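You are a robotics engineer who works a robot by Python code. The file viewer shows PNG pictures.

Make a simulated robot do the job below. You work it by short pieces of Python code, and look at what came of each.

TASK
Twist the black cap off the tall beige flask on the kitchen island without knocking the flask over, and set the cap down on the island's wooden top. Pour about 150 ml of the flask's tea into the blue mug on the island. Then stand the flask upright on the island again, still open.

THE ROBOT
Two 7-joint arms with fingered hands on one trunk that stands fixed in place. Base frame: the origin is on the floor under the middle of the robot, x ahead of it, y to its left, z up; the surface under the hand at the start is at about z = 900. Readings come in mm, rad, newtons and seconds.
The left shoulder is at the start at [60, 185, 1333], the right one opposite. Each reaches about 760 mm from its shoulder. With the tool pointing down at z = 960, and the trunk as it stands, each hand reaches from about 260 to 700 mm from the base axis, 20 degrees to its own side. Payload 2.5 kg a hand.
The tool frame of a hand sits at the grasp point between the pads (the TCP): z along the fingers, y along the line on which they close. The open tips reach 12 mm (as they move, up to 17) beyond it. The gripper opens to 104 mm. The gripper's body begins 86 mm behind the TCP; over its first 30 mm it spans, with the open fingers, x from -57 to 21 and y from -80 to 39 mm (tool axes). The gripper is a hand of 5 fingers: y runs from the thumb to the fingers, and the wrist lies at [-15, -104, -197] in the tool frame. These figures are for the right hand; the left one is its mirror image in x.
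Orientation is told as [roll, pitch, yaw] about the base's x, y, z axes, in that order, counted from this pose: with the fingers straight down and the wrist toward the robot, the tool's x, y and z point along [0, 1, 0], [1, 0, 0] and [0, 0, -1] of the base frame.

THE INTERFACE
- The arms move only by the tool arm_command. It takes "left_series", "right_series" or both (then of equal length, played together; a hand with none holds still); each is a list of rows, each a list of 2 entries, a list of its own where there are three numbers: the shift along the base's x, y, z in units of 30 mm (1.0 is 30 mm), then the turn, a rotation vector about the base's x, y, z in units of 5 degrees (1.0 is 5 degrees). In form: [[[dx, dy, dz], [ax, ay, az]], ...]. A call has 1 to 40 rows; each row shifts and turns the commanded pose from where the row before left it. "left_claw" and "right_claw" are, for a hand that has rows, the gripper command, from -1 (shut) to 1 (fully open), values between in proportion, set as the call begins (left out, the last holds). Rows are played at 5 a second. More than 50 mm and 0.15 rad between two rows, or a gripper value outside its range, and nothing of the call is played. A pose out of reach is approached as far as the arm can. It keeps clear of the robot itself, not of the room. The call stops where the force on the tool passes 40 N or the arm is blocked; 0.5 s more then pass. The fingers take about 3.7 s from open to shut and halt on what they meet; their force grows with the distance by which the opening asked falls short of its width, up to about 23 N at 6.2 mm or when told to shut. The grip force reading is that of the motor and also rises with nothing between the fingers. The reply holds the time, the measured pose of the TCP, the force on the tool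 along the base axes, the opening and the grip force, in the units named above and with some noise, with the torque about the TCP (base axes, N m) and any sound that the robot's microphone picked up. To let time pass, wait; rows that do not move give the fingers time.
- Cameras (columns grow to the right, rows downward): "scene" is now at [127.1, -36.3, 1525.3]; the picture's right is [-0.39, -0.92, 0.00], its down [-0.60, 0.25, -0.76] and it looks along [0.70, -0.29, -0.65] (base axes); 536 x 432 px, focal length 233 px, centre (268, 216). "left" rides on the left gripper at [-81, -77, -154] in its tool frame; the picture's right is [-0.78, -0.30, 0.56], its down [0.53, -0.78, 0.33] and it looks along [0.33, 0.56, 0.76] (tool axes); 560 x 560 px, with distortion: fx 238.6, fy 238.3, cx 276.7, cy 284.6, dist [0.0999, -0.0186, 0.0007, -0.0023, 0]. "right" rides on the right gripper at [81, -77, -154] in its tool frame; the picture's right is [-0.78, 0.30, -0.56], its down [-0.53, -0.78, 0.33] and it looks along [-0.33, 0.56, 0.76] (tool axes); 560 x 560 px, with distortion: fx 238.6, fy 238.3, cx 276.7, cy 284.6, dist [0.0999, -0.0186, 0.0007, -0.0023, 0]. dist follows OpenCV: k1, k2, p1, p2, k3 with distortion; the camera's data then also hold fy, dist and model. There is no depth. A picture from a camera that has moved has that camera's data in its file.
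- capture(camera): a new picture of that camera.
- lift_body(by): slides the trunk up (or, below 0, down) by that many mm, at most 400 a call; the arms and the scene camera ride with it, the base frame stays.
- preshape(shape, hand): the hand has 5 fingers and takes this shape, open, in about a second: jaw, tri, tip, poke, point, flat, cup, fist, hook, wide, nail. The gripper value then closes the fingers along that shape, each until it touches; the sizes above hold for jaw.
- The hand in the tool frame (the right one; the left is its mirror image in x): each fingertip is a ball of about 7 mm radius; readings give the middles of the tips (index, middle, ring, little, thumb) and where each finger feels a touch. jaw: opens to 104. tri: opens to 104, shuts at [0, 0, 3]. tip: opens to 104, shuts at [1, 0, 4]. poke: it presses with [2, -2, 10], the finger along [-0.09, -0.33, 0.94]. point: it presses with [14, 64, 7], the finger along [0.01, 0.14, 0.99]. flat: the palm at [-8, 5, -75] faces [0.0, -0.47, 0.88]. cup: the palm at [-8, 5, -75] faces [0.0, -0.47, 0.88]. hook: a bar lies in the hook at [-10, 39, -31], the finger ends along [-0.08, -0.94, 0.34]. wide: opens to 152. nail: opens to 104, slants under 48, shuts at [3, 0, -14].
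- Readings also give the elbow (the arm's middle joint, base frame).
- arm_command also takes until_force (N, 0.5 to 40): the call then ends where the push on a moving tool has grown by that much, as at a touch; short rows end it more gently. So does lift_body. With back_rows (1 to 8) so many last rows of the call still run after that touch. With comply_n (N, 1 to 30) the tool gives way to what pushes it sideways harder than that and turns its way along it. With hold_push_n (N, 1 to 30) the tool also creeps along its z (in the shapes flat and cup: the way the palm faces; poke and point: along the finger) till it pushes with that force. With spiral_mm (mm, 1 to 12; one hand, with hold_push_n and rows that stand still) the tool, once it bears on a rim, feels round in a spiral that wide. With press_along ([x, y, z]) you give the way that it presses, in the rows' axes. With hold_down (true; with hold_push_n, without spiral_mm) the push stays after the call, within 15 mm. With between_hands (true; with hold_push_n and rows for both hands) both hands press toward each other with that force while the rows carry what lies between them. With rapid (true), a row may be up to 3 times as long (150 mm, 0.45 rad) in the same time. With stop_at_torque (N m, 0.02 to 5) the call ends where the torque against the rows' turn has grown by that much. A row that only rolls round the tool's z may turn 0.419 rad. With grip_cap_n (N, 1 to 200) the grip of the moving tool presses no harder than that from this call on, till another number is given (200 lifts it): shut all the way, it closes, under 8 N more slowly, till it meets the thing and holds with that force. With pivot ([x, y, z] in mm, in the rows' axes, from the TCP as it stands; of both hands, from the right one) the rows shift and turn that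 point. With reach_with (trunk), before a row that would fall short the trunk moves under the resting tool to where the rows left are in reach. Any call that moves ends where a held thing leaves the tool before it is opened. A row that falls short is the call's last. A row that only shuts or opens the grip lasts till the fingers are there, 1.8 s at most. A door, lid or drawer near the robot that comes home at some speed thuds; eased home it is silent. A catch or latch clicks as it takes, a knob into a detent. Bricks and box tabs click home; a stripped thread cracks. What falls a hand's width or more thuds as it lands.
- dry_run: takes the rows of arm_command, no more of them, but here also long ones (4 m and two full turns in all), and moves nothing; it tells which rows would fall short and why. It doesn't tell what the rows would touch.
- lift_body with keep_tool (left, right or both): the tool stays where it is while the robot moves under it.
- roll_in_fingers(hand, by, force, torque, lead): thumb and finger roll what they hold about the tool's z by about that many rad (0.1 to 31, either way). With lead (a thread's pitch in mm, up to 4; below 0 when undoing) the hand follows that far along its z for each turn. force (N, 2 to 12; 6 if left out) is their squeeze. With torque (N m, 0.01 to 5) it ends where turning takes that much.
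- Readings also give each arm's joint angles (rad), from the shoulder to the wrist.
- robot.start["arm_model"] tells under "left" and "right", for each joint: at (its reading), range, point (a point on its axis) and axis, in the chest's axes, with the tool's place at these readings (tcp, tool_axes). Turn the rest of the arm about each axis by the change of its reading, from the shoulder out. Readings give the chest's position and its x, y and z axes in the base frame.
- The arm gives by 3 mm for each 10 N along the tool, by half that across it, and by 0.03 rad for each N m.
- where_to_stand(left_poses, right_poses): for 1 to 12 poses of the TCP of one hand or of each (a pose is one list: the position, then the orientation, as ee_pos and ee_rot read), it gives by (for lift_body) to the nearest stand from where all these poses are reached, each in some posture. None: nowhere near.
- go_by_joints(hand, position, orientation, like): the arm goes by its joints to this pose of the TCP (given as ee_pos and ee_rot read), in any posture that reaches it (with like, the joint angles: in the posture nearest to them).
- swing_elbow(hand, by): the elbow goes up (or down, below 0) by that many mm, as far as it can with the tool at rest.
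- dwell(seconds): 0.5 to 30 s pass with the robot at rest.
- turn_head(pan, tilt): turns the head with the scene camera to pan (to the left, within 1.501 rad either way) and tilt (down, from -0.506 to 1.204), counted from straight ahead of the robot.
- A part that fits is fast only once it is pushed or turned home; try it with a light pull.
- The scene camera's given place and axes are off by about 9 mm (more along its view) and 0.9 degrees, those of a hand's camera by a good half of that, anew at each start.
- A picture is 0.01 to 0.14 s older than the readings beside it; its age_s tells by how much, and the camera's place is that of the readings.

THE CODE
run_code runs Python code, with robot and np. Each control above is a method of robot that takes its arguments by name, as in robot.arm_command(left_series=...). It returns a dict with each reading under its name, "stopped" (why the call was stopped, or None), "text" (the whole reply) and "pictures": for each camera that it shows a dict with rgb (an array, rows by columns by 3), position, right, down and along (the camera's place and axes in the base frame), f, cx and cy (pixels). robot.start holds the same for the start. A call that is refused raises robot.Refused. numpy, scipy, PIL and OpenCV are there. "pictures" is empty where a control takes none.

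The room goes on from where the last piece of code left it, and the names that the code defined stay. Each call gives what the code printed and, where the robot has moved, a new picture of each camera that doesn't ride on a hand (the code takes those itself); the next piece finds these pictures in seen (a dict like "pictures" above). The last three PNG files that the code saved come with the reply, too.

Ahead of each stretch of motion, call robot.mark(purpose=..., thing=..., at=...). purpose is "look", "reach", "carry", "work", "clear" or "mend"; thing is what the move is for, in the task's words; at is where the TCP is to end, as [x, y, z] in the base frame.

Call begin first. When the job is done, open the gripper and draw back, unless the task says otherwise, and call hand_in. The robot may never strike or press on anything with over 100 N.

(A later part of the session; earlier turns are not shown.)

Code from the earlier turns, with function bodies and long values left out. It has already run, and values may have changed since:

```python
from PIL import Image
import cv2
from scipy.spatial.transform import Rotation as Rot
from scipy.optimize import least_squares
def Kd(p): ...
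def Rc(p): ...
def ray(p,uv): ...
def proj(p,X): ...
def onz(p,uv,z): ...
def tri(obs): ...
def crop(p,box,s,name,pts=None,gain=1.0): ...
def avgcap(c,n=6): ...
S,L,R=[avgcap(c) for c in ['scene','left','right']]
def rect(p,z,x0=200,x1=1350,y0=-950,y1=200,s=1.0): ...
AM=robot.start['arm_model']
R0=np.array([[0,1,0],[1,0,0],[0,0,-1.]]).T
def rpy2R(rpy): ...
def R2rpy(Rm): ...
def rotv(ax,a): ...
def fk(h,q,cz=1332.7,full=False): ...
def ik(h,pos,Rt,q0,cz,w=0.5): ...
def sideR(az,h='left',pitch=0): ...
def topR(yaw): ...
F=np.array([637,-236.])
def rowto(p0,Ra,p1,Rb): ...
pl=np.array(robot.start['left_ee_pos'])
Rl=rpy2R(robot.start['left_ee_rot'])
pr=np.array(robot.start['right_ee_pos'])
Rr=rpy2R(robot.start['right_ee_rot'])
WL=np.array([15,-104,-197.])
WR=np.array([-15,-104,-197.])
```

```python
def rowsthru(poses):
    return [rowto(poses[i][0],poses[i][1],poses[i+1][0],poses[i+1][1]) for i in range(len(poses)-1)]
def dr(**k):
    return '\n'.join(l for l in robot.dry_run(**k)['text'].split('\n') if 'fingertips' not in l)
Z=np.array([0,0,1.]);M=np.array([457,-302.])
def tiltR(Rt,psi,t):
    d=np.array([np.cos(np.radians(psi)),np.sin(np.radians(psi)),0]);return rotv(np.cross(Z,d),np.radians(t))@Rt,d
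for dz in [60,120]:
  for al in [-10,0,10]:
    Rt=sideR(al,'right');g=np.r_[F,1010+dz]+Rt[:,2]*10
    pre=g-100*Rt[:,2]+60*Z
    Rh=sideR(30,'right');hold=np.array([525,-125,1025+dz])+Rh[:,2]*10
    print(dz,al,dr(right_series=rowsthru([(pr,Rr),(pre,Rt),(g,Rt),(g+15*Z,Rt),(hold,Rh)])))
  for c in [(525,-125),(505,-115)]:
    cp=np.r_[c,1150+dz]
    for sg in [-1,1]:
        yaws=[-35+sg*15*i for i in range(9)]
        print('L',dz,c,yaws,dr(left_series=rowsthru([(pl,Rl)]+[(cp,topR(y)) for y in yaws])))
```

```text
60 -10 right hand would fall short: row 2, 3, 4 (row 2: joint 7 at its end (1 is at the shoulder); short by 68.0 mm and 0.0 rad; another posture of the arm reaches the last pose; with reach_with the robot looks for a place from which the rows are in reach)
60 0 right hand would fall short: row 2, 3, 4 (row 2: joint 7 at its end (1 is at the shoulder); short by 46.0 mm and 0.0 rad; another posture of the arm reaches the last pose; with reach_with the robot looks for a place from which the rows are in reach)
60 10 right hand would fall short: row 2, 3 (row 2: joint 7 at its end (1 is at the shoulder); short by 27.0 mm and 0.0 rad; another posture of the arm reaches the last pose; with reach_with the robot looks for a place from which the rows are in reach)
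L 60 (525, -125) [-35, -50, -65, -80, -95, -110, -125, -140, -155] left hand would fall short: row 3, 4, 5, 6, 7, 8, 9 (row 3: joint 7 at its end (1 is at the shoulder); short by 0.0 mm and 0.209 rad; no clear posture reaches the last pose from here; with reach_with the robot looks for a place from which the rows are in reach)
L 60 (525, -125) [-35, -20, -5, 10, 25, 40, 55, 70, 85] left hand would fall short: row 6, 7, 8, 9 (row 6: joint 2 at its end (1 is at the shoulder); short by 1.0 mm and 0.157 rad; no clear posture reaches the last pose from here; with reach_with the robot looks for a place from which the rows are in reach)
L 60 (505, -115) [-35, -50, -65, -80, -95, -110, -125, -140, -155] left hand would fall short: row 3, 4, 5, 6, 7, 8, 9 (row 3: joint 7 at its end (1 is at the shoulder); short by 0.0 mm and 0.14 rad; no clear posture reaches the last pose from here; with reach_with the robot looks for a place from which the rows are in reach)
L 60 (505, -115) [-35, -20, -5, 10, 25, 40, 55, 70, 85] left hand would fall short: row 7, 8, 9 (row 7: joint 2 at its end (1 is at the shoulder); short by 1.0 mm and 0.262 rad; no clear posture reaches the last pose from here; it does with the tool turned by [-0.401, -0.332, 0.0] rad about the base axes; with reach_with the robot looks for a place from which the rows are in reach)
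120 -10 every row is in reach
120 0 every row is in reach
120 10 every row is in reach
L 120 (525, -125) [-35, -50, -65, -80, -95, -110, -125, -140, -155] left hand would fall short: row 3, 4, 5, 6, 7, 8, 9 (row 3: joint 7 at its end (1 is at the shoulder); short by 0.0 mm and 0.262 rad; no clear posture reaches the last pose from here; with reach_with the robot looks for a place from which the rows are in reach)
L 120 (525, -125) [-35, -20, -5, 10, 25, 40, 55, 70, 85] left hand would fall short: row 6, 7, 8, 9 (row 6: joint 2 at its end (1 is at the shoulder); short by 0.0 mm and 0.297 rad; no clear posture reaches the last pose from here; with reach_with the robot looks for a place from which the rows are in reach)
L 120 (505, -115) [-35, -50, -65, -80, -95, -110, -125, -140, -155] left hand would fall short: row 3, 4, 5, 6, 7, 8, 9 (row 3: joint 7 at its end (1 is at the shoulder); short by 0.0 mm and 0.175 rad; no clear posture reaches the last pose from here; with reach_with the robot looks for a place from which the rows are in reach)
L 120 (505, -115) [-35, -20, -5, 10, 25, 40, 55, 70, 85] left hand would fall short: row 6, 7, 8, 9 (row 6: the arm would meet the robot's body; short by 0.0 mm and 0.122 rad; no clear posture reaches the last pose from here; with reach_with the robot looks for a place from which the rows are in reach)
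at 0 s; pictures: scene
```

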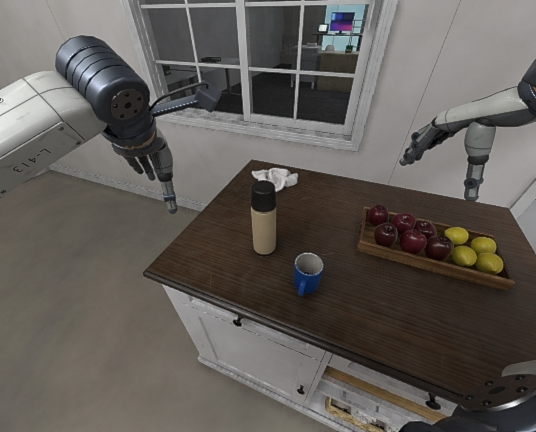

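```python
def interp(a,b,n):
    rv=Rot.from_matrix(b[1]@a[1].T).as_rotvec()
    return [(a[0]+(b[0]-a[0])*t,Rot.from_rotvec(rv*t).as_matrix()@a[1]) for t in np.arange(1,n+1)/n]
def ik_sw(h,pos,Rt,cz,sw):
    # analytic-ish: sw = elbow swivel, 0 = down, 90 = outward ; returns both wrist branches
    sg=1 if h=='left' else -1
    sh=np.array([60.5,185*sg,cz]);w=pos+Rt@(WL if h=='left' else WR)
    d=np.linalg.norm(w-sh);u=(w-sh)/d
    if d>530: return None
    dn=-Z+u*u[2];dn/=np.linalg.norm(dn);out=np.cross(u,dn)*sg
    l1,l2=270.7,260.8;a=(l1*l1-l2*l2+d*d)/(2*d);r=np.sqrt(l1*l1-a*a)
    el=sh+a*u+r*(np.cos(np.radians(sw))*dn+np.sin(np.radians(sw))*out)
    def f(q4):
        _,_,pts,_=fk(h,np.r_[q4,0,0,0],cz,True);return np.r_[pts[3]-el,pts[5]-w]
    s=least_squares(f,[0.8,0.3,-0.5*sg,1.2]);q4=s.x
    _,R0_,pts,ax=fk(h,np.r_[q4,0,0,0],cz,True)
    B=np.array([np.cross(ax[5],ax[4]),ax[5],ax[4]]).T
    e=Rot.from_matrix(B.T@Rt@R0_.T@B).as_euler('ZYZ')
    wr=lambda a:(a+np.pi)%(2*np.pi)-np.pi
    return np.r_[q4,e],np.r_[q4,wr(e[0]+np.pi),-e[1],wr(e[2]+np.pi)],el
cz=1213
def show(name,h,pos,Rt,cz,sws=(10,40,70)):
    for sw in sws:
        o=ik_sw(h,pos,Rt,cz,sw)
        print(name,sw,*( [np.round(o[1],2),np.round(o[0][4:],2),o[2].round()] if o else [None]))
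for al in [-10,10]:
    Rt=sideR(al,'right');show('grasp%d'%al,'right',np.r_[F,1010]+Rt[:,2]*10,Rt,cz)
Rh=sideR(30,'right');show('hold','right',np.array([525,-125,1025])+Rh[:,2]*10,Rh,cz)
for al,psi in [(27,80),(37,110),(50,130),(27,-100),(37,-70)]:
    for t in [45,85]:
        Rt,d=tiltR(sideR(al,'right'),psi,t)
        pos=np.r_[M,1050]-15*d-130*Rt[:,0]+10*Rt[:,2]+(50*Z if t<50 else 0)
        show('pour %d %d %d'%(al,psi,t),'right',pos,Rt,cz,(20,50))
```

```text
grasp-10 10 [ 0.56 -0.02 -0.32  1.11 -1.38 -1.12  3.06] [ 1.76  1.12 -0.09] [ 220. -174.  995.]
grasp-10 40 [ 0.7   0.21 -0.79  1.11 -0.97 -1.37 -3.11] [2.17 1.37 0.03] [ 244. -227. 1019.]
grasp-10 70 [ 0.94  0.35 -1.3   1.11 -0.54 -1.56 -2.91] [2.6  1.56 0.23] [ 275. -258. 1064.]
grasp10 10 [ 0.38  0.09 -0.18  1.39 -1.19 -0.66  2.86] [ 1.95  0.66 -0.28] [ 178. -206.  970.]
grasp10 40 [ 0.51  0.39 -0.63  1.39 -0.95 -0.95  3.08] [ 2.19  0.95 -0.06] [ 199. -277.  999.]
grasp10 70 [ 0.8   0.59 -1.18  1.39 -0.67 -1.2  -2.94] [2.47 1.2  0.21] [ 234. -321. 1056.]
hold 10 [-0.02  0.15 -0.33  1.97 -0.89 -0.59  2.52] [ 2.25  0.59 -0.62] [  75. -219.  945.]
hold 40 [ 0.21  0.52 -0.71  1.97 -0.9  -0.94  2.92] [ 2.24  0.94 -0.22] [ 125. -308.  981.]
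hold 70 [ 0.65  0.76 -1.28  1.97 -0.77 -1.27 -3.03] [2.37 1.27 0.11] [ 192. -357. 1050.]
pour 27 80 45 20 [-0.2   0.2   0.74  1.93  1.27 -0.54 -0.12] [-1.87  0.54  3.03] [  22. -251.  953.]
pour 27 80 45 50 [-0.47  0.54  0.52  1.93  1.05 -0.13  0.41] [-2.09  0.13 -2.73] [ -27. -332. 1003.]
pour 27 80 85 20 [-0.15  0.29  0.83  1.99  1.17 -0.67 -0.61] [-1.97  0.67  2.53] [  35. -276.  959.]
pour 27 80 85 50 [-0.48  0.61  0.67  1.99  1.05 -0.26 -0.17] [-2.09  0.26  2.97] [ -24. -349. 1015.]
pour 37 110 45 20 [ 0.03  0.37  0.62  1.4   2.14 -0.75 -0.92] [-1.    0.75  2.23] [  84. -294.  966.]
pour 37 110 45 50 [-0.14  0.67  0.29  1.4   2.91 -0.54 -1.38] [-0.23  0.54  1.76] [  51. -357. 1004.]
pour 37 110 85 20 [ 0.22  0.56  0.61  1.09  2.25 -1.08 -1.62] [-0.89  1.08  1.52] [ 126. -339. 1000.]
pour 37 110 85 50 [ 0.08  0.81  0.24  1.09  2.85 -0.92 -1.89] [-0.3   0.92  1.25] [  95. -383. 1032.]
pour 50 130 45 20 [ 0.3   0.51  0.46  0.94  2.31 -1.08 -1.05] [-0.83  1.08  2.09] [ 146. -325.  997.]
pour 50 130 45 50 [ 0.23  0.73  0.03  0.94  2.9  -0.96 -1.29] [-0.24  0.96  1.85] [ 126. -366. 1023.]
pour 50 130 85 20 None
pour 50 130 85 50 None
pour 27 -100 45 20 [-0.22  0.31 -0.27  2.03 -1.1  -0.57 -2.64] [2.04 0.57 0.5 ] [  22. -261.  956.]
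pour 27 -100 45 50 [ 0.    0.7  -0.67  2.03 -1.06 -0.97 -2.34] [2.09 0.97 0.8 ] [  76. -349.  998.]
pour 27 -100 85 20 [-0.03  0.32 -0.54  2.07 -1.05 -0.86 -2.04] [2.09 0.86 1.1 ] [  69. -261.  953.]
pour 27 -100 85 50 [ 0.31  0.64 -0.99  2.07 -0.93 -1.24 -1.75] [2.21 1.24 1.39] [ 140. -333. 1001.]
pour 37 -70 45 20 [-0.48  0.18  0.14  2.35  0.36 -0.56  2.2 ] [-2.78  0.56 -0.94] [ -44. -236.  969.]
pour 37 -70 45 50 [-0.5   0.65 -0.08  2.35 -0.3  -0.54 -3.11] [2.85 0.54 0.03] [ -24. -348. 1014.]
pour 37 -70 85 20 [-0.41  0.24  0.1   2.53  0.5  -0.9   2.87] [-2.65  0.9  -0.27] [ -27. -250.  965.]
pour 37 -70 85 50 [-0.42  0.73 -0.08  2.53  0.16 -0.73 -2.75] [-2.98  0.73  0.39] [  -4. -363. 1020.]
at 0 s; pictures: none, as the robot has not moved
```

```python
def capR(head,phi):
    # left hand on the cap: tool y level, tool z pitched phi below level; head = azimuth of wrist->TCP
    Rt=sideR(0,'left');Rt=rotv([0,1,0],np.radians(phi))@Rt
    w=-(Rt@WL);a=np.arctan2(w[1],w[0])
    return rotv(Z,np.radians(head)-a)@Rt
import re
def short(t):
    m=re.search(r'\(row (\d+): ([^;]*)',t);return (int(m.group(1)),m.group(2)[:22]) if m else None
for phi in [90,70,60,50]:
  for c in [(525,-135),(560,-150)]:
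    cp=np.r_[c,1150];o=[]
    for sg in [-1,1]:
        yaws=[-30+sg*8*i for i in range(14)]
        s=short(dr(left_series=rowsthru([(pl,Rl)]+[(cp,capR(y,phi)) for y in yaws])))
        o.append((yaws[s[0]-1]-sg*8,s[1]) if s else yaws[-1])
    print(phi,c,o)
  for c in [(600,-40),(640,-10),(660,0),(680,20)]:
    hd=np.degrees(np.arctan2(c[1]-185,c[0]-60))
    print('   put',c,short(dr(left_series=rowsthru([(pl,Rl),(np.r_[525,-135,1220],capR(0,phi)),(np.r_[c,1150],capR(hd,phi)),(np.r_[c,938],capR(hd,phi))]))))
```

```text
90 (525, -135) [(-62, 'joint 7 at its end (1 '), (18, 'joint 2 at its end (1 ')]
90 (560, -150) [(-54, 'joint 7 at its end (1 '), (2, 'joint 2 at its end (1 ')]
   put (600, -40) None
   put (640, -10) (3, 'the arm is stretched')
   put (660, 0) (3, 'the arm is stretched')
   put (680, 20) (2, 'the arm is stretched')
70 (525, -135) [(-86, 'joint 7 at its end (1 '), (18, 'joint 2 at its end (1 ')]
70 (560, -150) [(-78, 'joint 7 at its end (1 '), (10, 'joint 2 at its end (1 ')]
   put (600, -40) None
   put (640, -10) None
   put (660, 0) (3, 'the arm is stretched')
   put (680, 20) (3, 'the arm is stretched')
60 (525, -135) [(-86, 'joint 7 at its end (1 '), (18, 'joint 2 at its end (1 ')]
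60 (560, -150) [(-78, 'joint 7 at its end (1 '), (10, 'joint 2 at its end (1 ')]
   put (600, -40) None
   put (640, -10) None
   put (660, 0) None
   put (680, 20) (3, 'the arm is stretched')
50 (525, -135) [(-102, 'joint 5 at its end (1 '), (18, 'joint 2 at its end (1 ')]
50 (560, -150) [(-94, 'joint 3, 5 at its end '), (10, 'joint 2 at its end (1 ')]
   put (600, -40) None
   put (640, -10) None
   put (660, 0) None
   put (680, 20) None
at 0 s; pictures: scene
```

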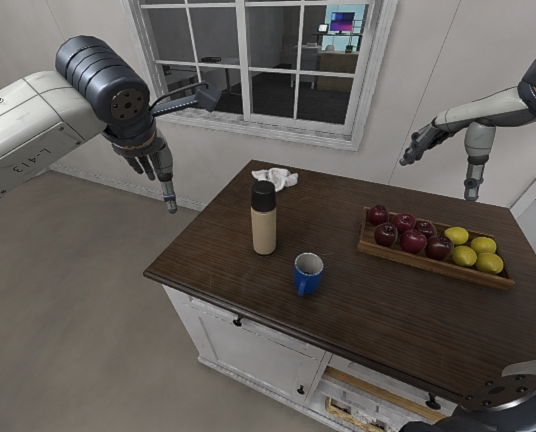

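```python
cz=1332.7
AL=5
Rg=sideR(AL,'right');G=np.r_[F,1018]+Rg[:,2]*10
PRE=np.r_[F,1100]-Rg[:,2]*95
show('pre','right',PRE,Rg,cz,(15,35,55));show('g','right',G,Rg,cz,(15,35,55))
Rh=sideR(15,'right');show('hold','right',np.array([525,-135,1035])+Rh[:,2]*10,Rh,cz,(15,35,55))
for al,psi in [(15,-105),(25,-100)]:
    for t in [45,85]:
        Rt,d=tiltR(sideR(al,'right'),psi,t)
        pos=np.r_[M,1040]-15*d-125*Rt[:,0]+10*Rt[:,2]+(70*Z if t<50 else 0)
        show('pour %d %d %d'%(al,psi,t),'right',pos,Rt,cz,(20,50))
qlike=ik_sw('right',PRE,Rg,cz,40)[0]
q0=np.array(robot.start['right_joint angles'])
HP=np.array([[6,59,3],[-28,60,0],[-43,57,-19],[0,-60,2],[-50,65,-45],[15,65,-40],[-50,30,-86],[-50,-70,-110],[81,-77,-154]],float)
for t in np.linspace(0,1,11):
    p,Rt,pts,_=fk('right',q0+(qlike-q0)*t,cz,True)
    W=p+HP@Rt.T
    dF=np.hypot(np.maximum(np.linalg.norm(W[:,:2]-F,axis=1)-39,0),np.maximum(W[:,2]-1157,0)).min()
    u=(PRE-pr)/np.linalg.norm(PRE-pr);dev=np.linalg.norm(np.cross(p-pr,u))
    print(round(t,1),p.round(),'dev',dev.round(),'flask',dF.round(),'minz',W[:,2].min().round(),'cam',W[-1].round())
```

```text
pre 15 [ 0.03  0.19 -0.27  1.74 -1.25 -0.87  2.95] [ 1.89  0.87 -0.19] [  88. -232. 1067.]
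pre 35 [ 0.14  0.43 -0.54  1.74 -1.1  -1.12  3.08] [ 2.04  1.12 -0.06] [ 112. -289. 1088.]
pre 55 [ 0.33  0.63 -0.87  1.74 -0.93 -1.35 -3.05] [2.21 1.35 0.09] [ 147. -333. 1123.]
g 15 [ 0.49  0.05 -0.33  0.78 -1.68 -0.81 -2.69] [1.46 0.81 0.45] [ 205. -193. 1104.]
g 35 [ 0.56  0.17 -0.66  0.78 -1.37 -0.95 -2.68] [1.77 0.95 0.46] [ 216. -218. 1113.]
g 55 [ 0.65  0.25 -1.    0.78 -1.07 -1.07 -2.63] [2.07 1.07 0.51] [ 231. -237. 1129.]
hold 15 [ 0.08  0.16 -0.58  1.49 -1.47 -0.95 -3.01] [1.67 0.95 0.13] [  98. -216. 1066.]
hold 35 [ 0.24  0.33 -0.88  1.49 -1.25 -1.18 -2.96] [1.9  1.18 0.18] [ 134. -257. 1082.]
hold 55 [ 0.45  0.44 -1.22  1.49 -1.02 -1.4  -2.85] [2.12 1.4  0.29] [ 177. -284. 1109.]
pour 15 -105 45 20 [-0.1   0.27 -0.46  1.62 -1.41 -0.81 -2.22] [1.73 0.81 0.92] [  51. -249. 1070.]
pour 15 -105 45 50 [ 0.16  0.56 -0.94  1.62 -1.13 -1.18 -2.08] [2.02 1.18 1.06] [ 109. -314. 1100.]
pour 15 -105 85 20 [ 0.01  0.26 -0.63  1.62 -1.28 -0.89 -1.63] [1.87 0.89 1.51] [  79. -243. 1069.]
pour 15 -105 85 50 [ 0.31  0.5  -1.11  1.62 -1.01 -1.24 -1.45] [2.13 1.24 1.69] [ 144. -299. 1102.]
pour 25 -100 45 20 [-0.19  0.26 -0.33  1.62 -1.69 -0.57 -1.98] [1.45 0.57 1.16] [  28. -249. 1072.]
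pour 25 -100 45 50 [ 0.02  0.58 -0.8   1.62 -1.35 -0.96 -1.96] [1.79 0.96 1.19] [  80. -320. 1099.]
pour 25 -100 85 20 [-0.07  0.28 -0.58  1.61 -1.5  -0.76 -1.45] [1.64 0.76 1.7 ] [  60. -249. 1070.]
pour 25 -100 85 50 [ 0.23  0.53 -1.07  1.61 -1.2  -1.13 -1.34] [1.94 1.13 1.8 ] [ 124. -307. 1099.]
0.0 [ 325. -421. 1321.] dev 1.0 flask 315.0 minz 1318.0 cam [ 247. -340. 1475.]
0.1 [ 387. -384. 1301.] dev 31.0 flask 249.0 minz 1289.0 cam [ 278. -338. 1450.]
0.2 [ 439. -343. 1290.] dev 62.0 flask 202.0 minz 1267.0 cam [ 305. -333. 1424.]
0.3 [ 481. -306. 1286.] dev 93.0 flask 173.0 minz 1254.0 cam [ 329. -325. 1398.]
0.4 [ 515. -278. 1285.] dev 119.0 flask 157.0 minz 1248.0 cam [ 349. -315. 1370.]
0.5 [ 543. -262. 1281.] dev 136.0 flask 130.0 minz 1238.0 cam [ 366. -302. 1340.]
0.6 [ 563. -256. 1269.] dev 140.0 flask 106.0 minz 1202.0 cam [ 380. -286. 1309.]
0.7 [ 576. -256. 1244.] dev 128.0 flask 81.0 minz 1165.0 cam [ 389. -267. 1277.]
0.8 [ 579. -258. 1205.] dev 100.0 flask 57.0 minz 1126.0 cam [ 393. -243. 1244.]
0.9 [ 568. -255. 1155.] dev 57.0 flask 52.0 minz 1087.0 cam [ 391. -214. 1211.]
1.0 [ 543. -245. 1100.] dev 0.0 flask 70.0 minz 1050.0 cam [ 382. -181. 1181.]
at 0 s; pictures: none, as the robot has not moved
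```

```python
ST=dict(robot.start)
def upd(r,hs=('left','right'),quiet=False):
    ST.update({k:v for k,v in r.items() if k!='pictures'})
    if not quiet: print(r['text'])
    return r
def pose(h): return np.array(ST[h+'_ee_pos']),rpy2R(ST[h+'_ee_rot'])
robot.mark(purpose='reach',thing='tall beige flask',at=[float(v) for v in G])
r=upd(robot.go_by_joints(hand='right',position=[float(v) for v in PRE],orientation=[float(v) for v in R2rpy(Rg)],like=[float(v) for v in qlike]))
R1=avgcap('right');L1=avgcap('left');S1=avgcap('scene')
crop(R1,(0,0,560,560),2,'a.png',gain=1.3)
crop(L1,(0,0,560,560),2,'b.png',gain=1.3)
```

```text
t: 4.5
left_ee_pos: [532.0, -4.7, 1276.1]
left_ee_rot: [0.0, -0.001, 0.001]
left_force: [-0.2, 0.5, 0.1]
left_torque: [-0.01, 0.02, 0.01]
left_gripper_width: 103.7
left_grasp_force: 0.1
left_shape: jaw
left_fingertips: [[-6.3, 58.8, 3.5], [10.9, 58.9, 3.8], [29.2, 60.2, 0.3], [43.1, 56.9, -18.4], [-0.4, -59.3, 2.1]]
left_joint angles: [1.756, 0.246, -1.312, 1.407, -2.033, 1.623, -2.051]
left_elbow: [321.7, 231.7, 1387.0]
right_ee_pos: [541.7, -245.0, 1100.6]
right_ee_rot: [1.571, -0.001, -1.48]
right_force: [-0.4, -0.8, 0.0]
right_torque: [0.01, 0.05, 0.01]
right_gripper_width: 103.7
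right_grasp_force: 0.0
right_shape: jaw
right_fingertips: [[6.1, 58.8, 2.7], [-10.9, 58.9, 3.5], [-28.5, 59.6, 0.6], [-42.8, 57.2, -19.6], [0.7, -59.1, 1.8]]
right_joint angles: [0.154, 0.459, -0.572, 1.738, 2.058, 1.143, -0.044]
right_elbow: [116.1, -294.3, 1092.9]
trunk travel left (down, up): [-728.0, 212.0]
chest position: [0.5, 0.0, 1333.1]
chest axes: [[1.0, 0.0, 0.0], [0.0, 1.0, 0.0], [0.0, 0.0, 1.0]]
head pan, tilt: [-0.394, 0.707]
at 5 s; pictures: scene, a.png, b.png
```

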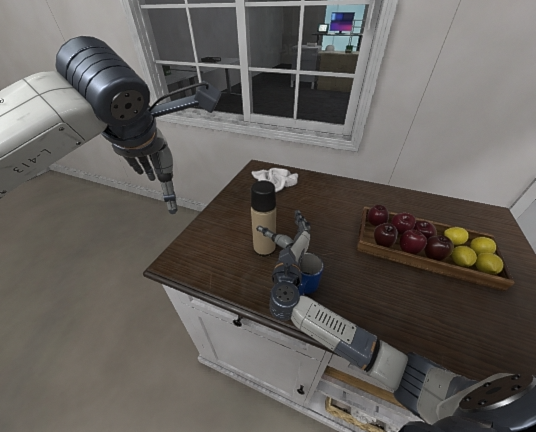

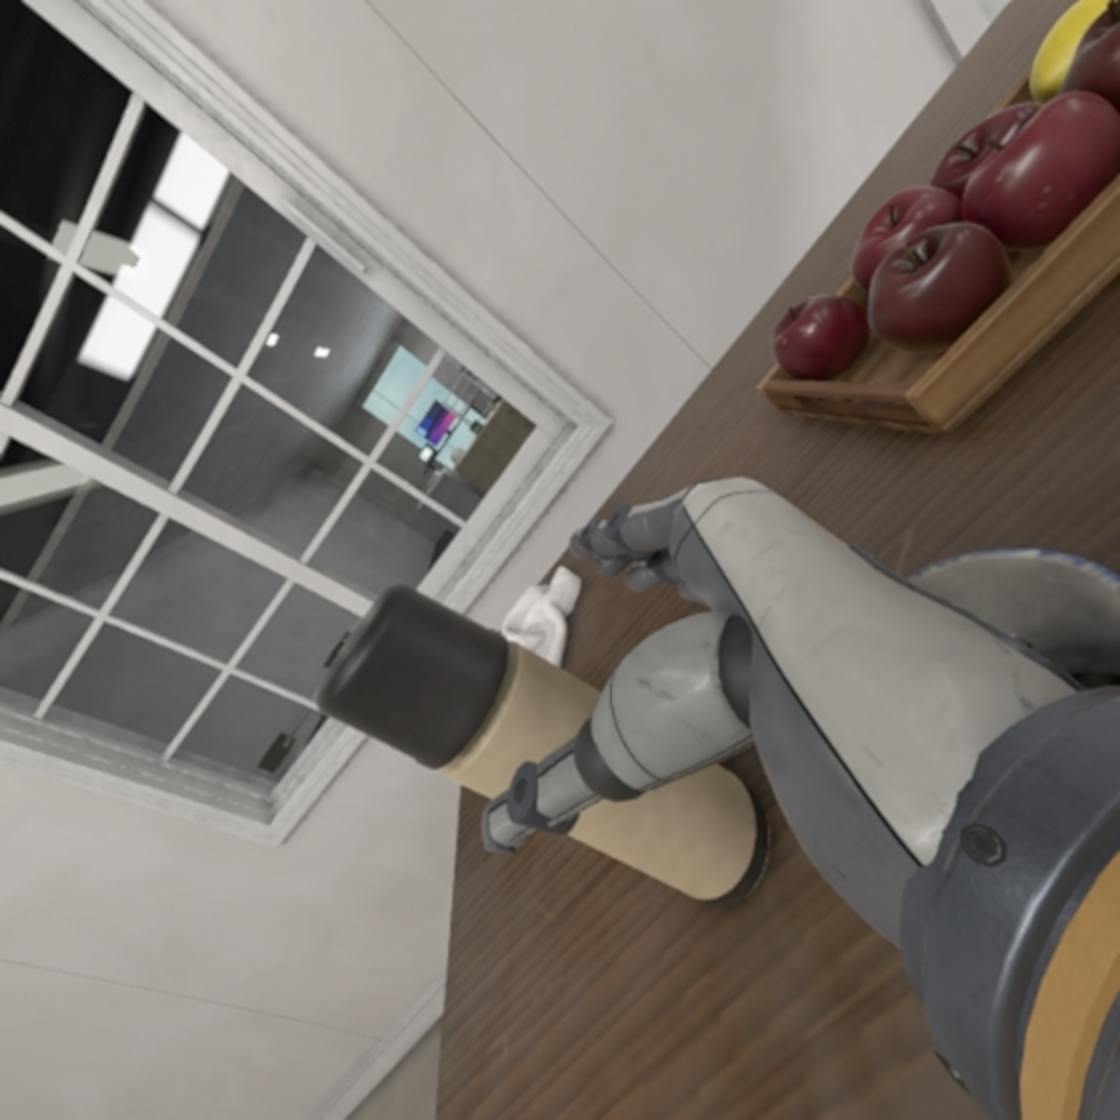

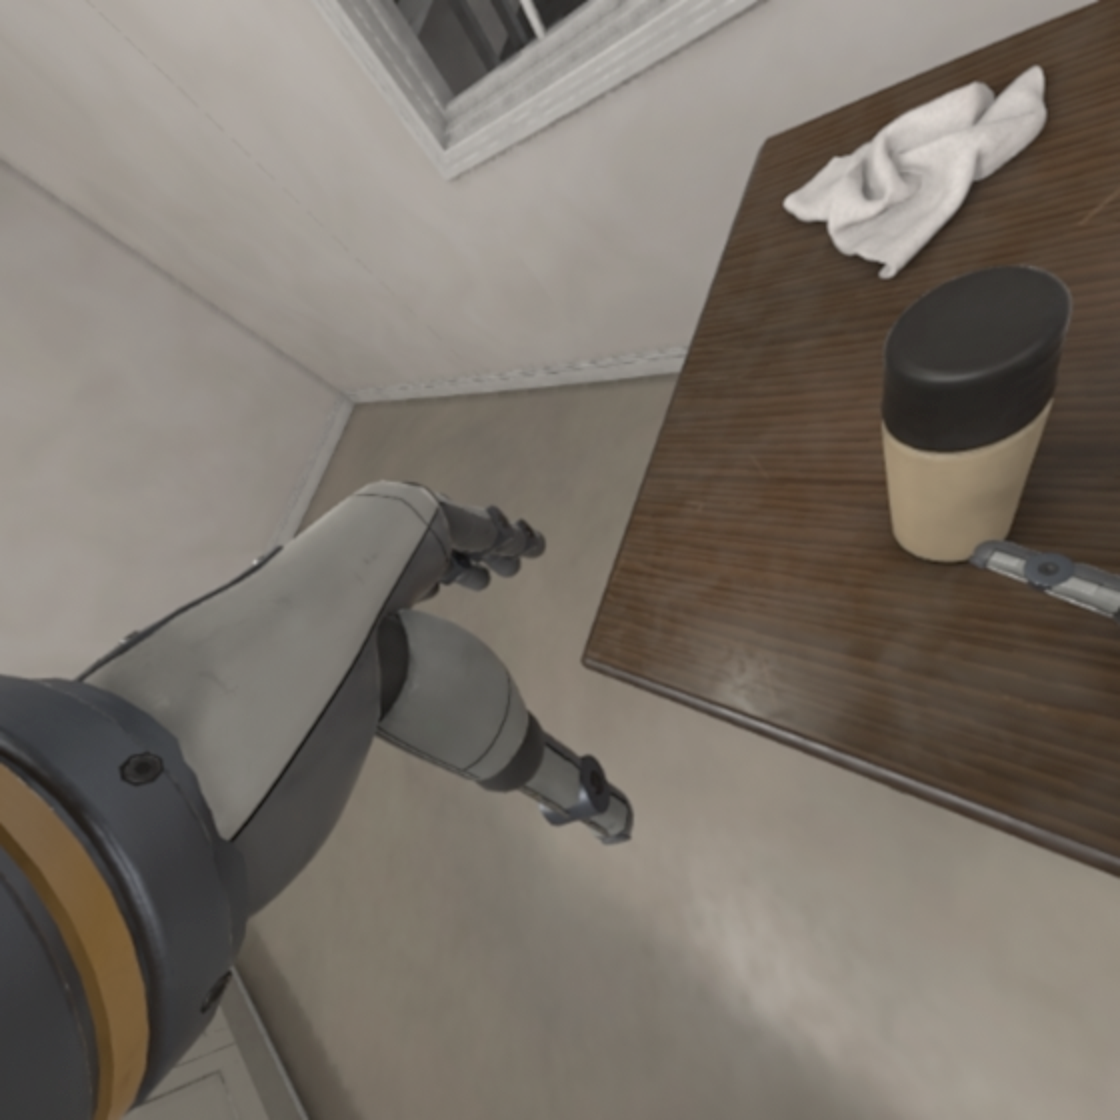

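```python
from scipy.ndimage import map_coordinates,gaussian_filter
def basis(a):
    a=a/np.linalg.norm(a);u=np.cross(a,[0,1,0.]) if abs(a[1])<.9 else np.cross(a,[1,0,0.]);u/=np.linalg.norm(u);return u,np.cross(a,u),a
def circ(c,r,a=Z,n=72):
    u,v,a=basis(a);t=np.linspace(0,2*np.pi,n,endpoint=False)
    return c+r*(np.outer(np.cos(t),u)+np.outer(np.sin(t),v))
def arc(p,c,r,a,t):
    # t degrees from the direction toward the camera
    a=a/np.linalg.norm(a);w=p['position']-c;w=w-a*(w@a);w/=np.linalg.norm(w);v=np.cross(a,w);t=np.radians(t)
    return c+r*(np.outer(np.cos(t),w)+np.outer(np.sin(t),v))
def sil(p,b,a,hs,rs,sg):
    o=[]
    for h,r in zip(hs,rs):
        c=b+a*h;w=p['position']-c;w=w-a*(w@a);d=np.linalg.norm(w)
        o.append(arc(p,c,r,a,[sg*np.degrees(np.arccos(r/d))])[0])
    return np.array(o)
def snap(p,uv,w=4):
    t=np.gradient(uv,axis=0);t/=np.linalg.norm(t,axis=1)[:,None];n=np.c_[-t[:,1],t[:,0]]
    s=np.arange(-w-1,w+1.01,.1);im=np.sqrt(p['rgb'].astype(float))
    Q=uv[:,None]+s[None,:,None]*n[:,None]
    V=np.stack([map_coordinates(im[...,k],[Q[...,1],Q[...,0]],order=3,mode='nearest') for k in range(3)],-1)
    g=np.linalg.norm(V[:,20:]-V[:,:-20],axis=-1);i=g.argmax(1)
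    return uv+s[10:-10][i][:,None]*n,n,g.max(1)
def fitcurves(fun,x0,ws=(5,3,2),prior=None):
    x=np.array(x0,float)
    for w in ws:
        E=[snap(p,proj(p,X),w) for p,X in fun(x)]
        def res(x):
            o=[((proj(p,X)-e)*n).sum(1) for (p,X),(e,n,g) in zip(fun(x),E)]
            return np.concatenate(o+([prior(x)] if prior else []))
        s=least_squares(res,x,loss='cauchy',f_scale=0.7);x=s.x
    return x,np.median(np.abs(s.fun))
def adj(p,d):
    q=dict(p);Rm=Rot.from_rotvec(np.radians(d[3:6])).as_matrix()@Rc(p)
    q['position']=p['position']+Rc(p).T@d[:3];q['right'],q['down'],q['along']=Rm;return q
def fl(x):
    b=np.r_[x[:2],0];rb,zc,rc,zt,rt,zb=x[2:8];o=[]
    for p in [adj(L1,x[8:14]),adj(R,x[14:20]),adj(R1,x[14:20])]:
        for sg in (-1,1):
            hs=np.linspace(920,1078,16);o.append((p,sil(p,b,Z,hs,[rb]*16,sg)))
            hs=np.linspace(zc+6,zt-10,8);o.append((p,sil(p,b,Z,hs,np.interp(hs,[zc,zt],[rc,rt]),sg)))
        o.append((p,arc(p,b+zc*Z,rc,Z,np.linspace(-70,70,15))))
        o.append((p,arc(p,b+(zt-1)*Z,rt-2.5,Z,np.linspace(120,240,15))))
        o.append((p,arc(p,b+zb*Z,rb-.5,Z,np.linspace(-60,60,15))))
    return o
x0=np.r_[637,-236,38.5,1090,36.5,1155,33,908,np.zeros(12)]
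sg_=np.array([3,3,3,.3,.3,.3]*2)
xf,e=fitcurves(fl,x0,prior=lambda x:np.tile(x[8:]/sg_/2,8))
print(xf,e)
cs=fl(xf)
crop(R1,(140,280,400,470),4,'a.png',np.vstack([proj(p,X) for p,X in cs[14:]]),1.3)
crop(L1,(420,120,560,295),5,'b.png',np.vstack([proj(p,X) for p,X in cs[:7]]),1.3)
crop(R,(130,110,230,240),7,'c.png',np.vstack([proj(p,X) for p,X in cs[7:14]]),1.3)
```

```text
[ 637.623 -235.76    38.943 1091.841   37.746 1155.645   33.774  903.076    2.592   -2.501   -3.396   -0.232    0.267   -0.098    0.226    1.13    -1.183
   -0.089    0.122   -0.122] 0.1971661577972991
at 5 s; pictures: a.png, b.png, c.png
```

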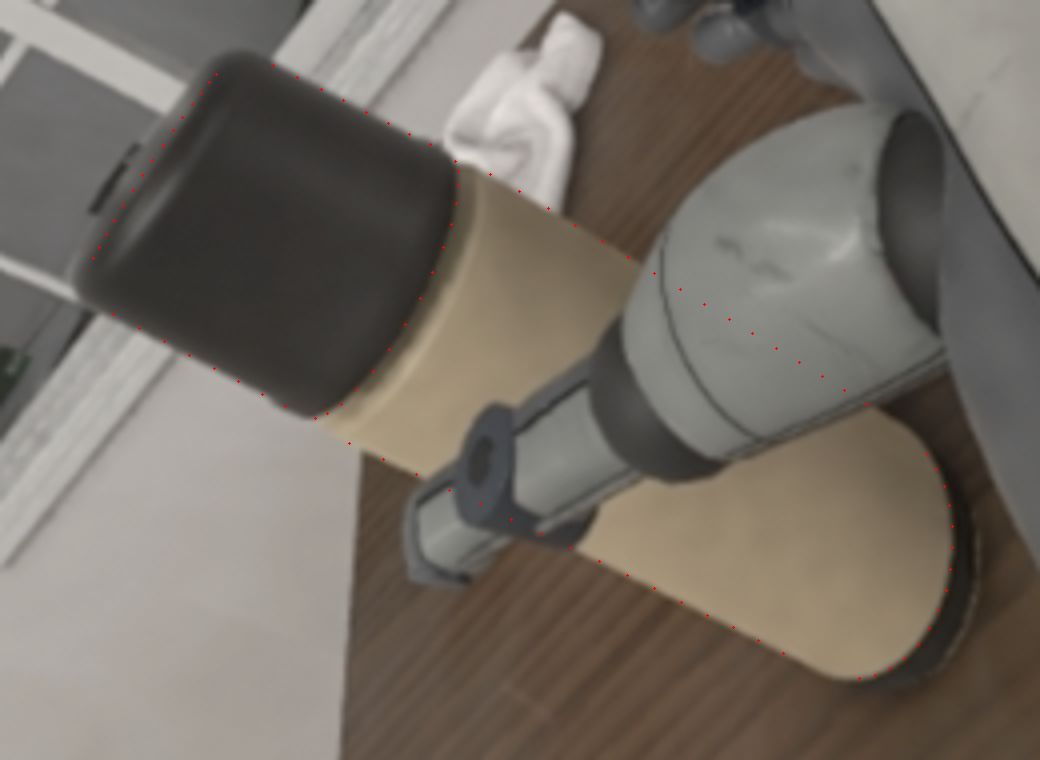

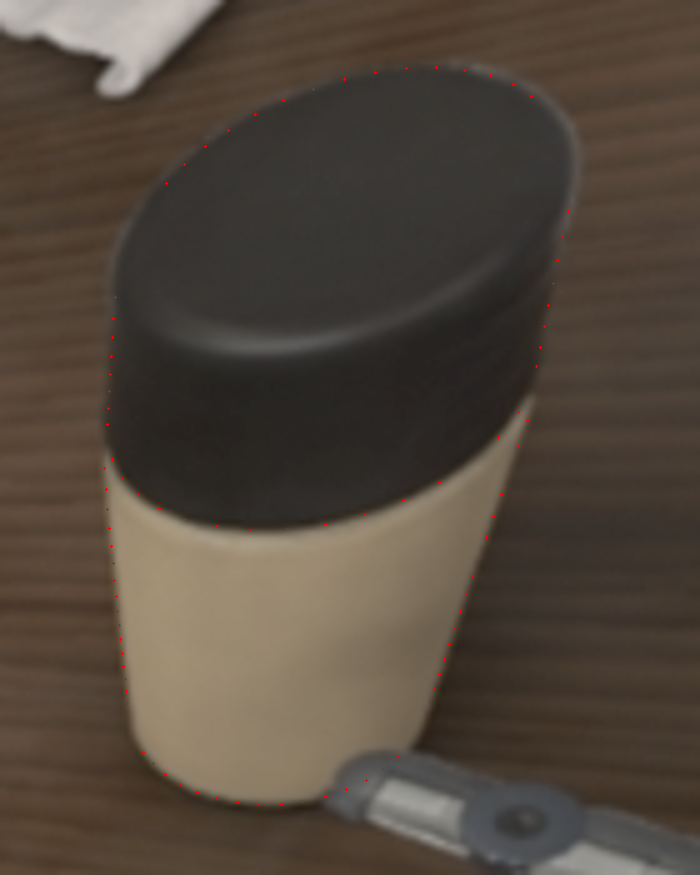

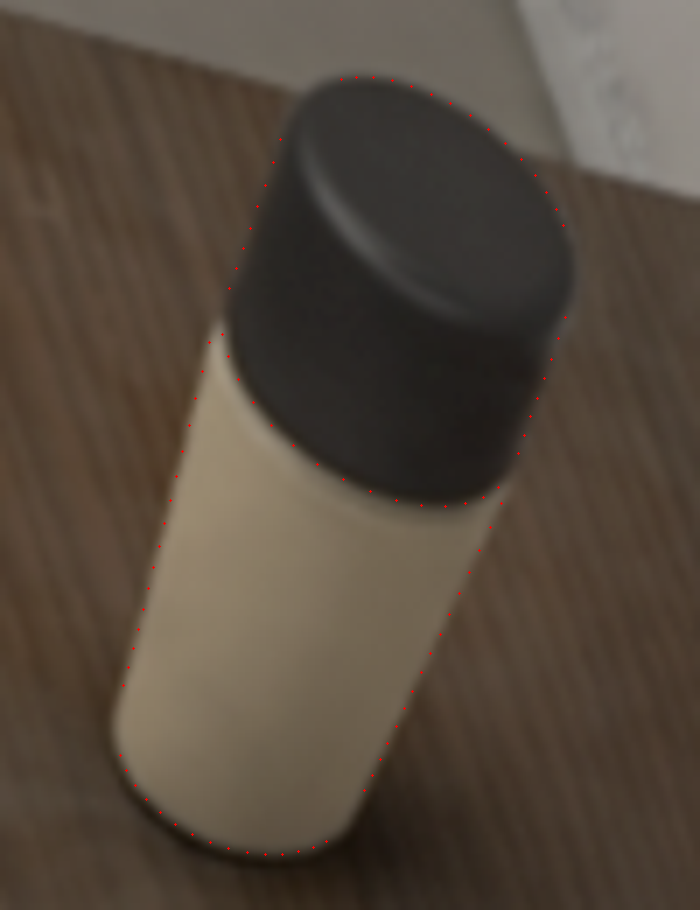

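```python
F=xf[:2].copy();DL=xf[8:14].copy();DR=xf[14:20].copy()
CMD={'left':pose('left'),'right':(PRE.copy(),Rg.copy())}
def ease(n):
    t=np.arange(1,n+1)/n;return t*t*(3-2*t)
def bez(pts,Ra,Rb,n,ts=None):
    from math import comb
    ts=ease(n) if ts is None else ts
    pts=[np.array(p,float) for p in pts];k=len(pts)-1;rv=Rot.from_matrix(Rb@Ra.T).as_rotvec()
    return [(sum(comb(k,i)*t**i*(1-t)**(k-i)*pts[i] for i in range(k+1)),Rot.from_rotvec(rv*t).as_matrix()@Ra) for t in ts]
def mk(h,poses): return [[[float(v) for v in a],[float(v) for v in b]] for a,b in rowsthru([CMD[h]]+poses)]
def brief(r,hs):
    for l in r['text'].split('\n'):
        if any(l.startswith(k) for k in ['trunk travel','chest axes','head pan']) or '_shape' in l: continue
        if any(l.startswith(h+'_') for h in ['left','right'] if h not in hs): continue
        print(l)
def go(left=None,right=None,dry=False,show=None,**kw):
    a={}
    if left: a['left_series']=mk('left',left)
    if right: a['right_series']=mk('right',right)
    if dry: return dr(**a)
    r=robot.arm_command(**a,**kw);upd(r,quiet=True)
    for h,ps in (('left',left),('right',right)):
        if ps: CMD[h]=pose(h) if r['stopped'] else ps[-1]
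    if show!=[]: brief(r,show or [h for h,ps in (('left',left),('right',right)) if ps])
    if r['stopped']: print('STOPPED',r['stopped'])
    return r
G=np.r_[F,1012]+Rg[:,2]*9
path=bez([PRE,G-Rg[:,2]*15+65*Z,G],Rg,Rg,10)
print(go(right=path,dry=True))
robot.mark(purpose='reach',thing='tall beige flask',at=[float(v) for v in G])
r=go(right=path)
print(G)
R2=avgcap('right',3);L2=avgcap('left',3)
crop(R2,(0,0,560,560),2,'a.png',gain=1.3)
crop(L2,(380,100,560,340),4,'b.png',gain=1.3)
```

```text
every row is in reach
t: 6.9
right_ee_pos: [647.2, -235.4, 1010.9]
right_ee_rot: [1.573, -0.001, -1.48]
right_force: [-0.4, -0.4, 0.0]
right_torque: [0.01, -0.01, 0.04]
right_gripper_width: 103.7
right_grasp_force: 0.1
right_fingertips: [[6.1, 58.8, 2.7], [-10.9, 58.9, 3.5], [-28.5, 59.6, 0.6], [-42.8, 57.2, -19.6], [0.7, -59.1, 1.8]]
right_joint angles: [0.576, 0.157, -0.689, 0.719, 1.763, 0.955, 0.517]
right_elbow: [220.2, -212.8, 1116.8]
right joints allow a turn about the tool's z of: [1.047, -0.175]
chest position: [0.5, 0.0, 1333.1]
[ 646.589 -234.976 1012.   ]
at 7 s; pictures: scene, a.png, b.png
```

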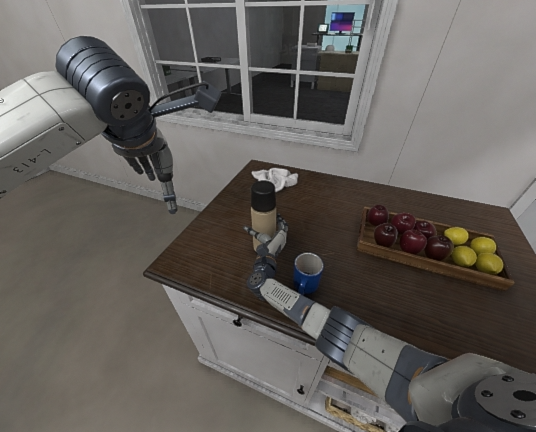

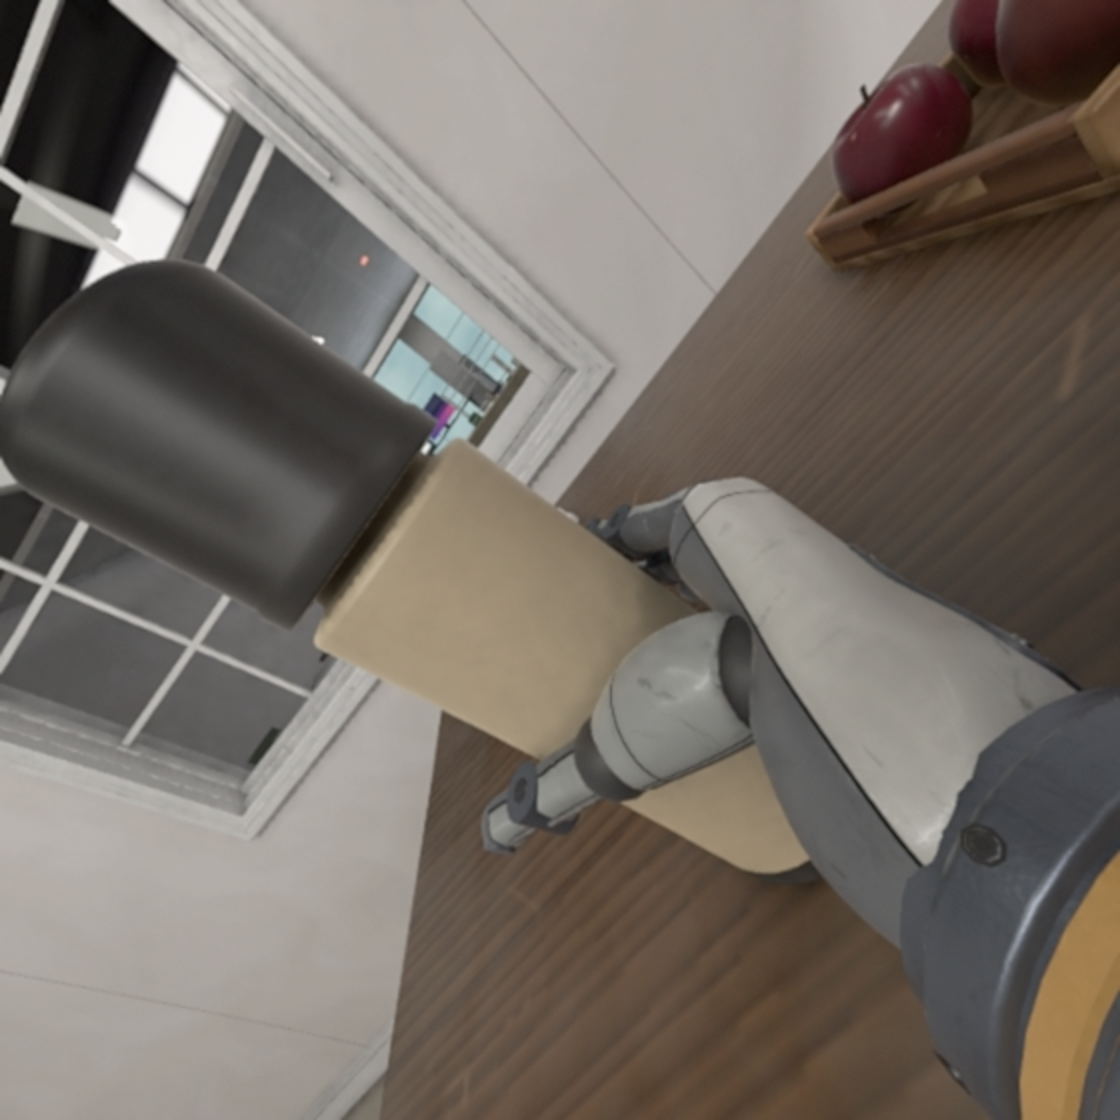

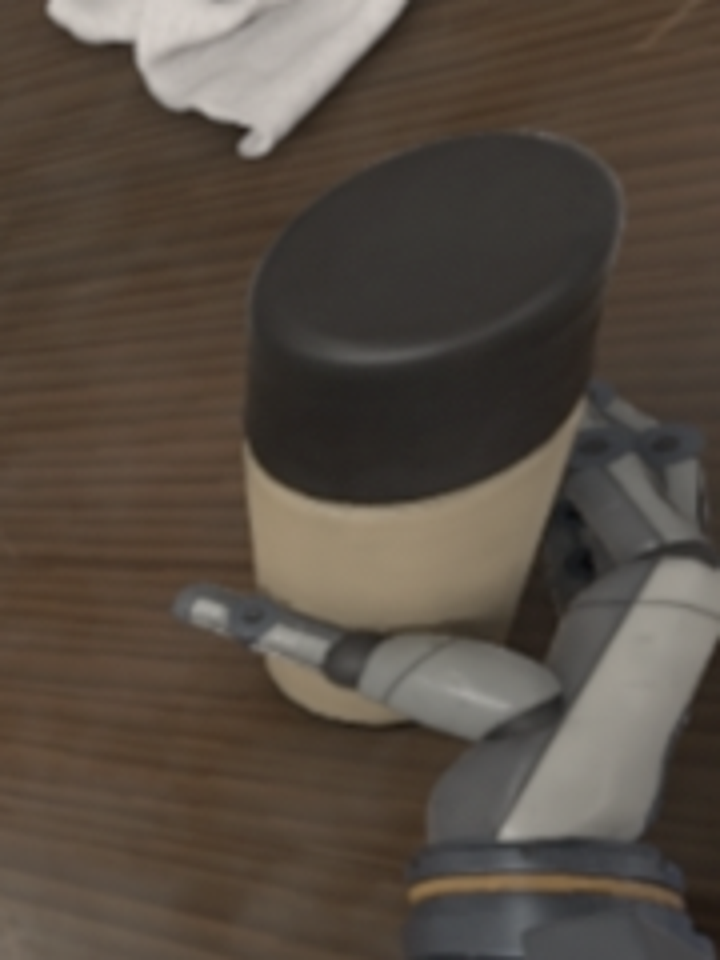

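```python
def fl2(x):
    b=np.r_[x[:2],0];rb,zc,rc,zt,rt,zb=x[2:8];o=fl(x)
    p=adj(R2,x[14:20])
    for sg in (-1,1):
        hs=np.linspace(1025,1078,16);o.append((p,sil(p,b,Z,hs,[rb]*16,sg)))
        hs=np.linspace(zc+8,zt-12,12);o.append((p,sil(p,b,Z,hs,np.interp(hs,[zc,zt],[rc,rt]),sg)))
    o.append((p,arc(p,b+zb*Z,rb-.5,Z,np.linspace(-70,-30,6))))
    return o
xf2,e=fitcurves(fl2,xf,prior=lambda x:np.tile(x[8:]/sg_/2,4));print(xf2,e)
p_,R_=pose('right');off=R_.T@(np.r_[xf2[:2],p_[2]]-p_);print('flask in tool',off)
if abs(off[1])<3.5:
    robot.mark(purpose='reach',thing='tall beige flask',at=[float(v) for v in G])
    r=go(right=[CMD['right']],right_claw=-1)
    R3=avgcap('right',3);L3=avgcap('left',3)
    crop(R3,(0,0,560,560),2,'a.png',gain=1.3)
    crop(L3,(380,100,560,340),4,'b.png',gain=1.3)
```

```text
[ 634.405 -235.042   38.245 1095.124   36.859 1158.207   33.468  909.758    5.759   -3.363   -2.851   -0.168    0.359   -0.135   -2.857    1.732   -0.641
   -0.358   -0.076   -0.128] 0.23875287114679603
flask in tool [  0.03   -1.517 -12.709]
t: 9.8
right_ee_pos: [647.2, -235.3, 1010.8]
right_ee_rot: [1.566, -0.01, -1.482]
right_force: [0.8, -1.3, 1.0]
right_mean force: [0.1, -0.45, 0.08]
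right_torque: [-0.25, 0.07, -0.01]
right_gripper_width: 56.4
right_grasp_force: 22.8
right_fingertips: [[5.8, 31.6, 4.9], [-11.7, 31.2, 4.4], [-28.0, 33.2, 0.5], [-41.8, 42.9, -12.0], [0.7, -40.6, 2.5]]
right_touch: [[6.1, 29.7, -4.4], [-10.7, 27.4, 2.3], [-27.8, 29.5, -1.6], [-44.5, 30.4, -26.4], [1.1, -39.7, -11.0]]
right_joint angles: [0.576, 0.157, -0.691, 0.719, 1.761, 0.956, 0.511]
right_elbow: [218.5, -216.0, 1117.9]
right joints allow a turn about the tool's z of: [1.047, -0.175]
chest position: [0.6, -0.1, 1333.1]
at 10 s; pictures: scene, a.png, b.png
```

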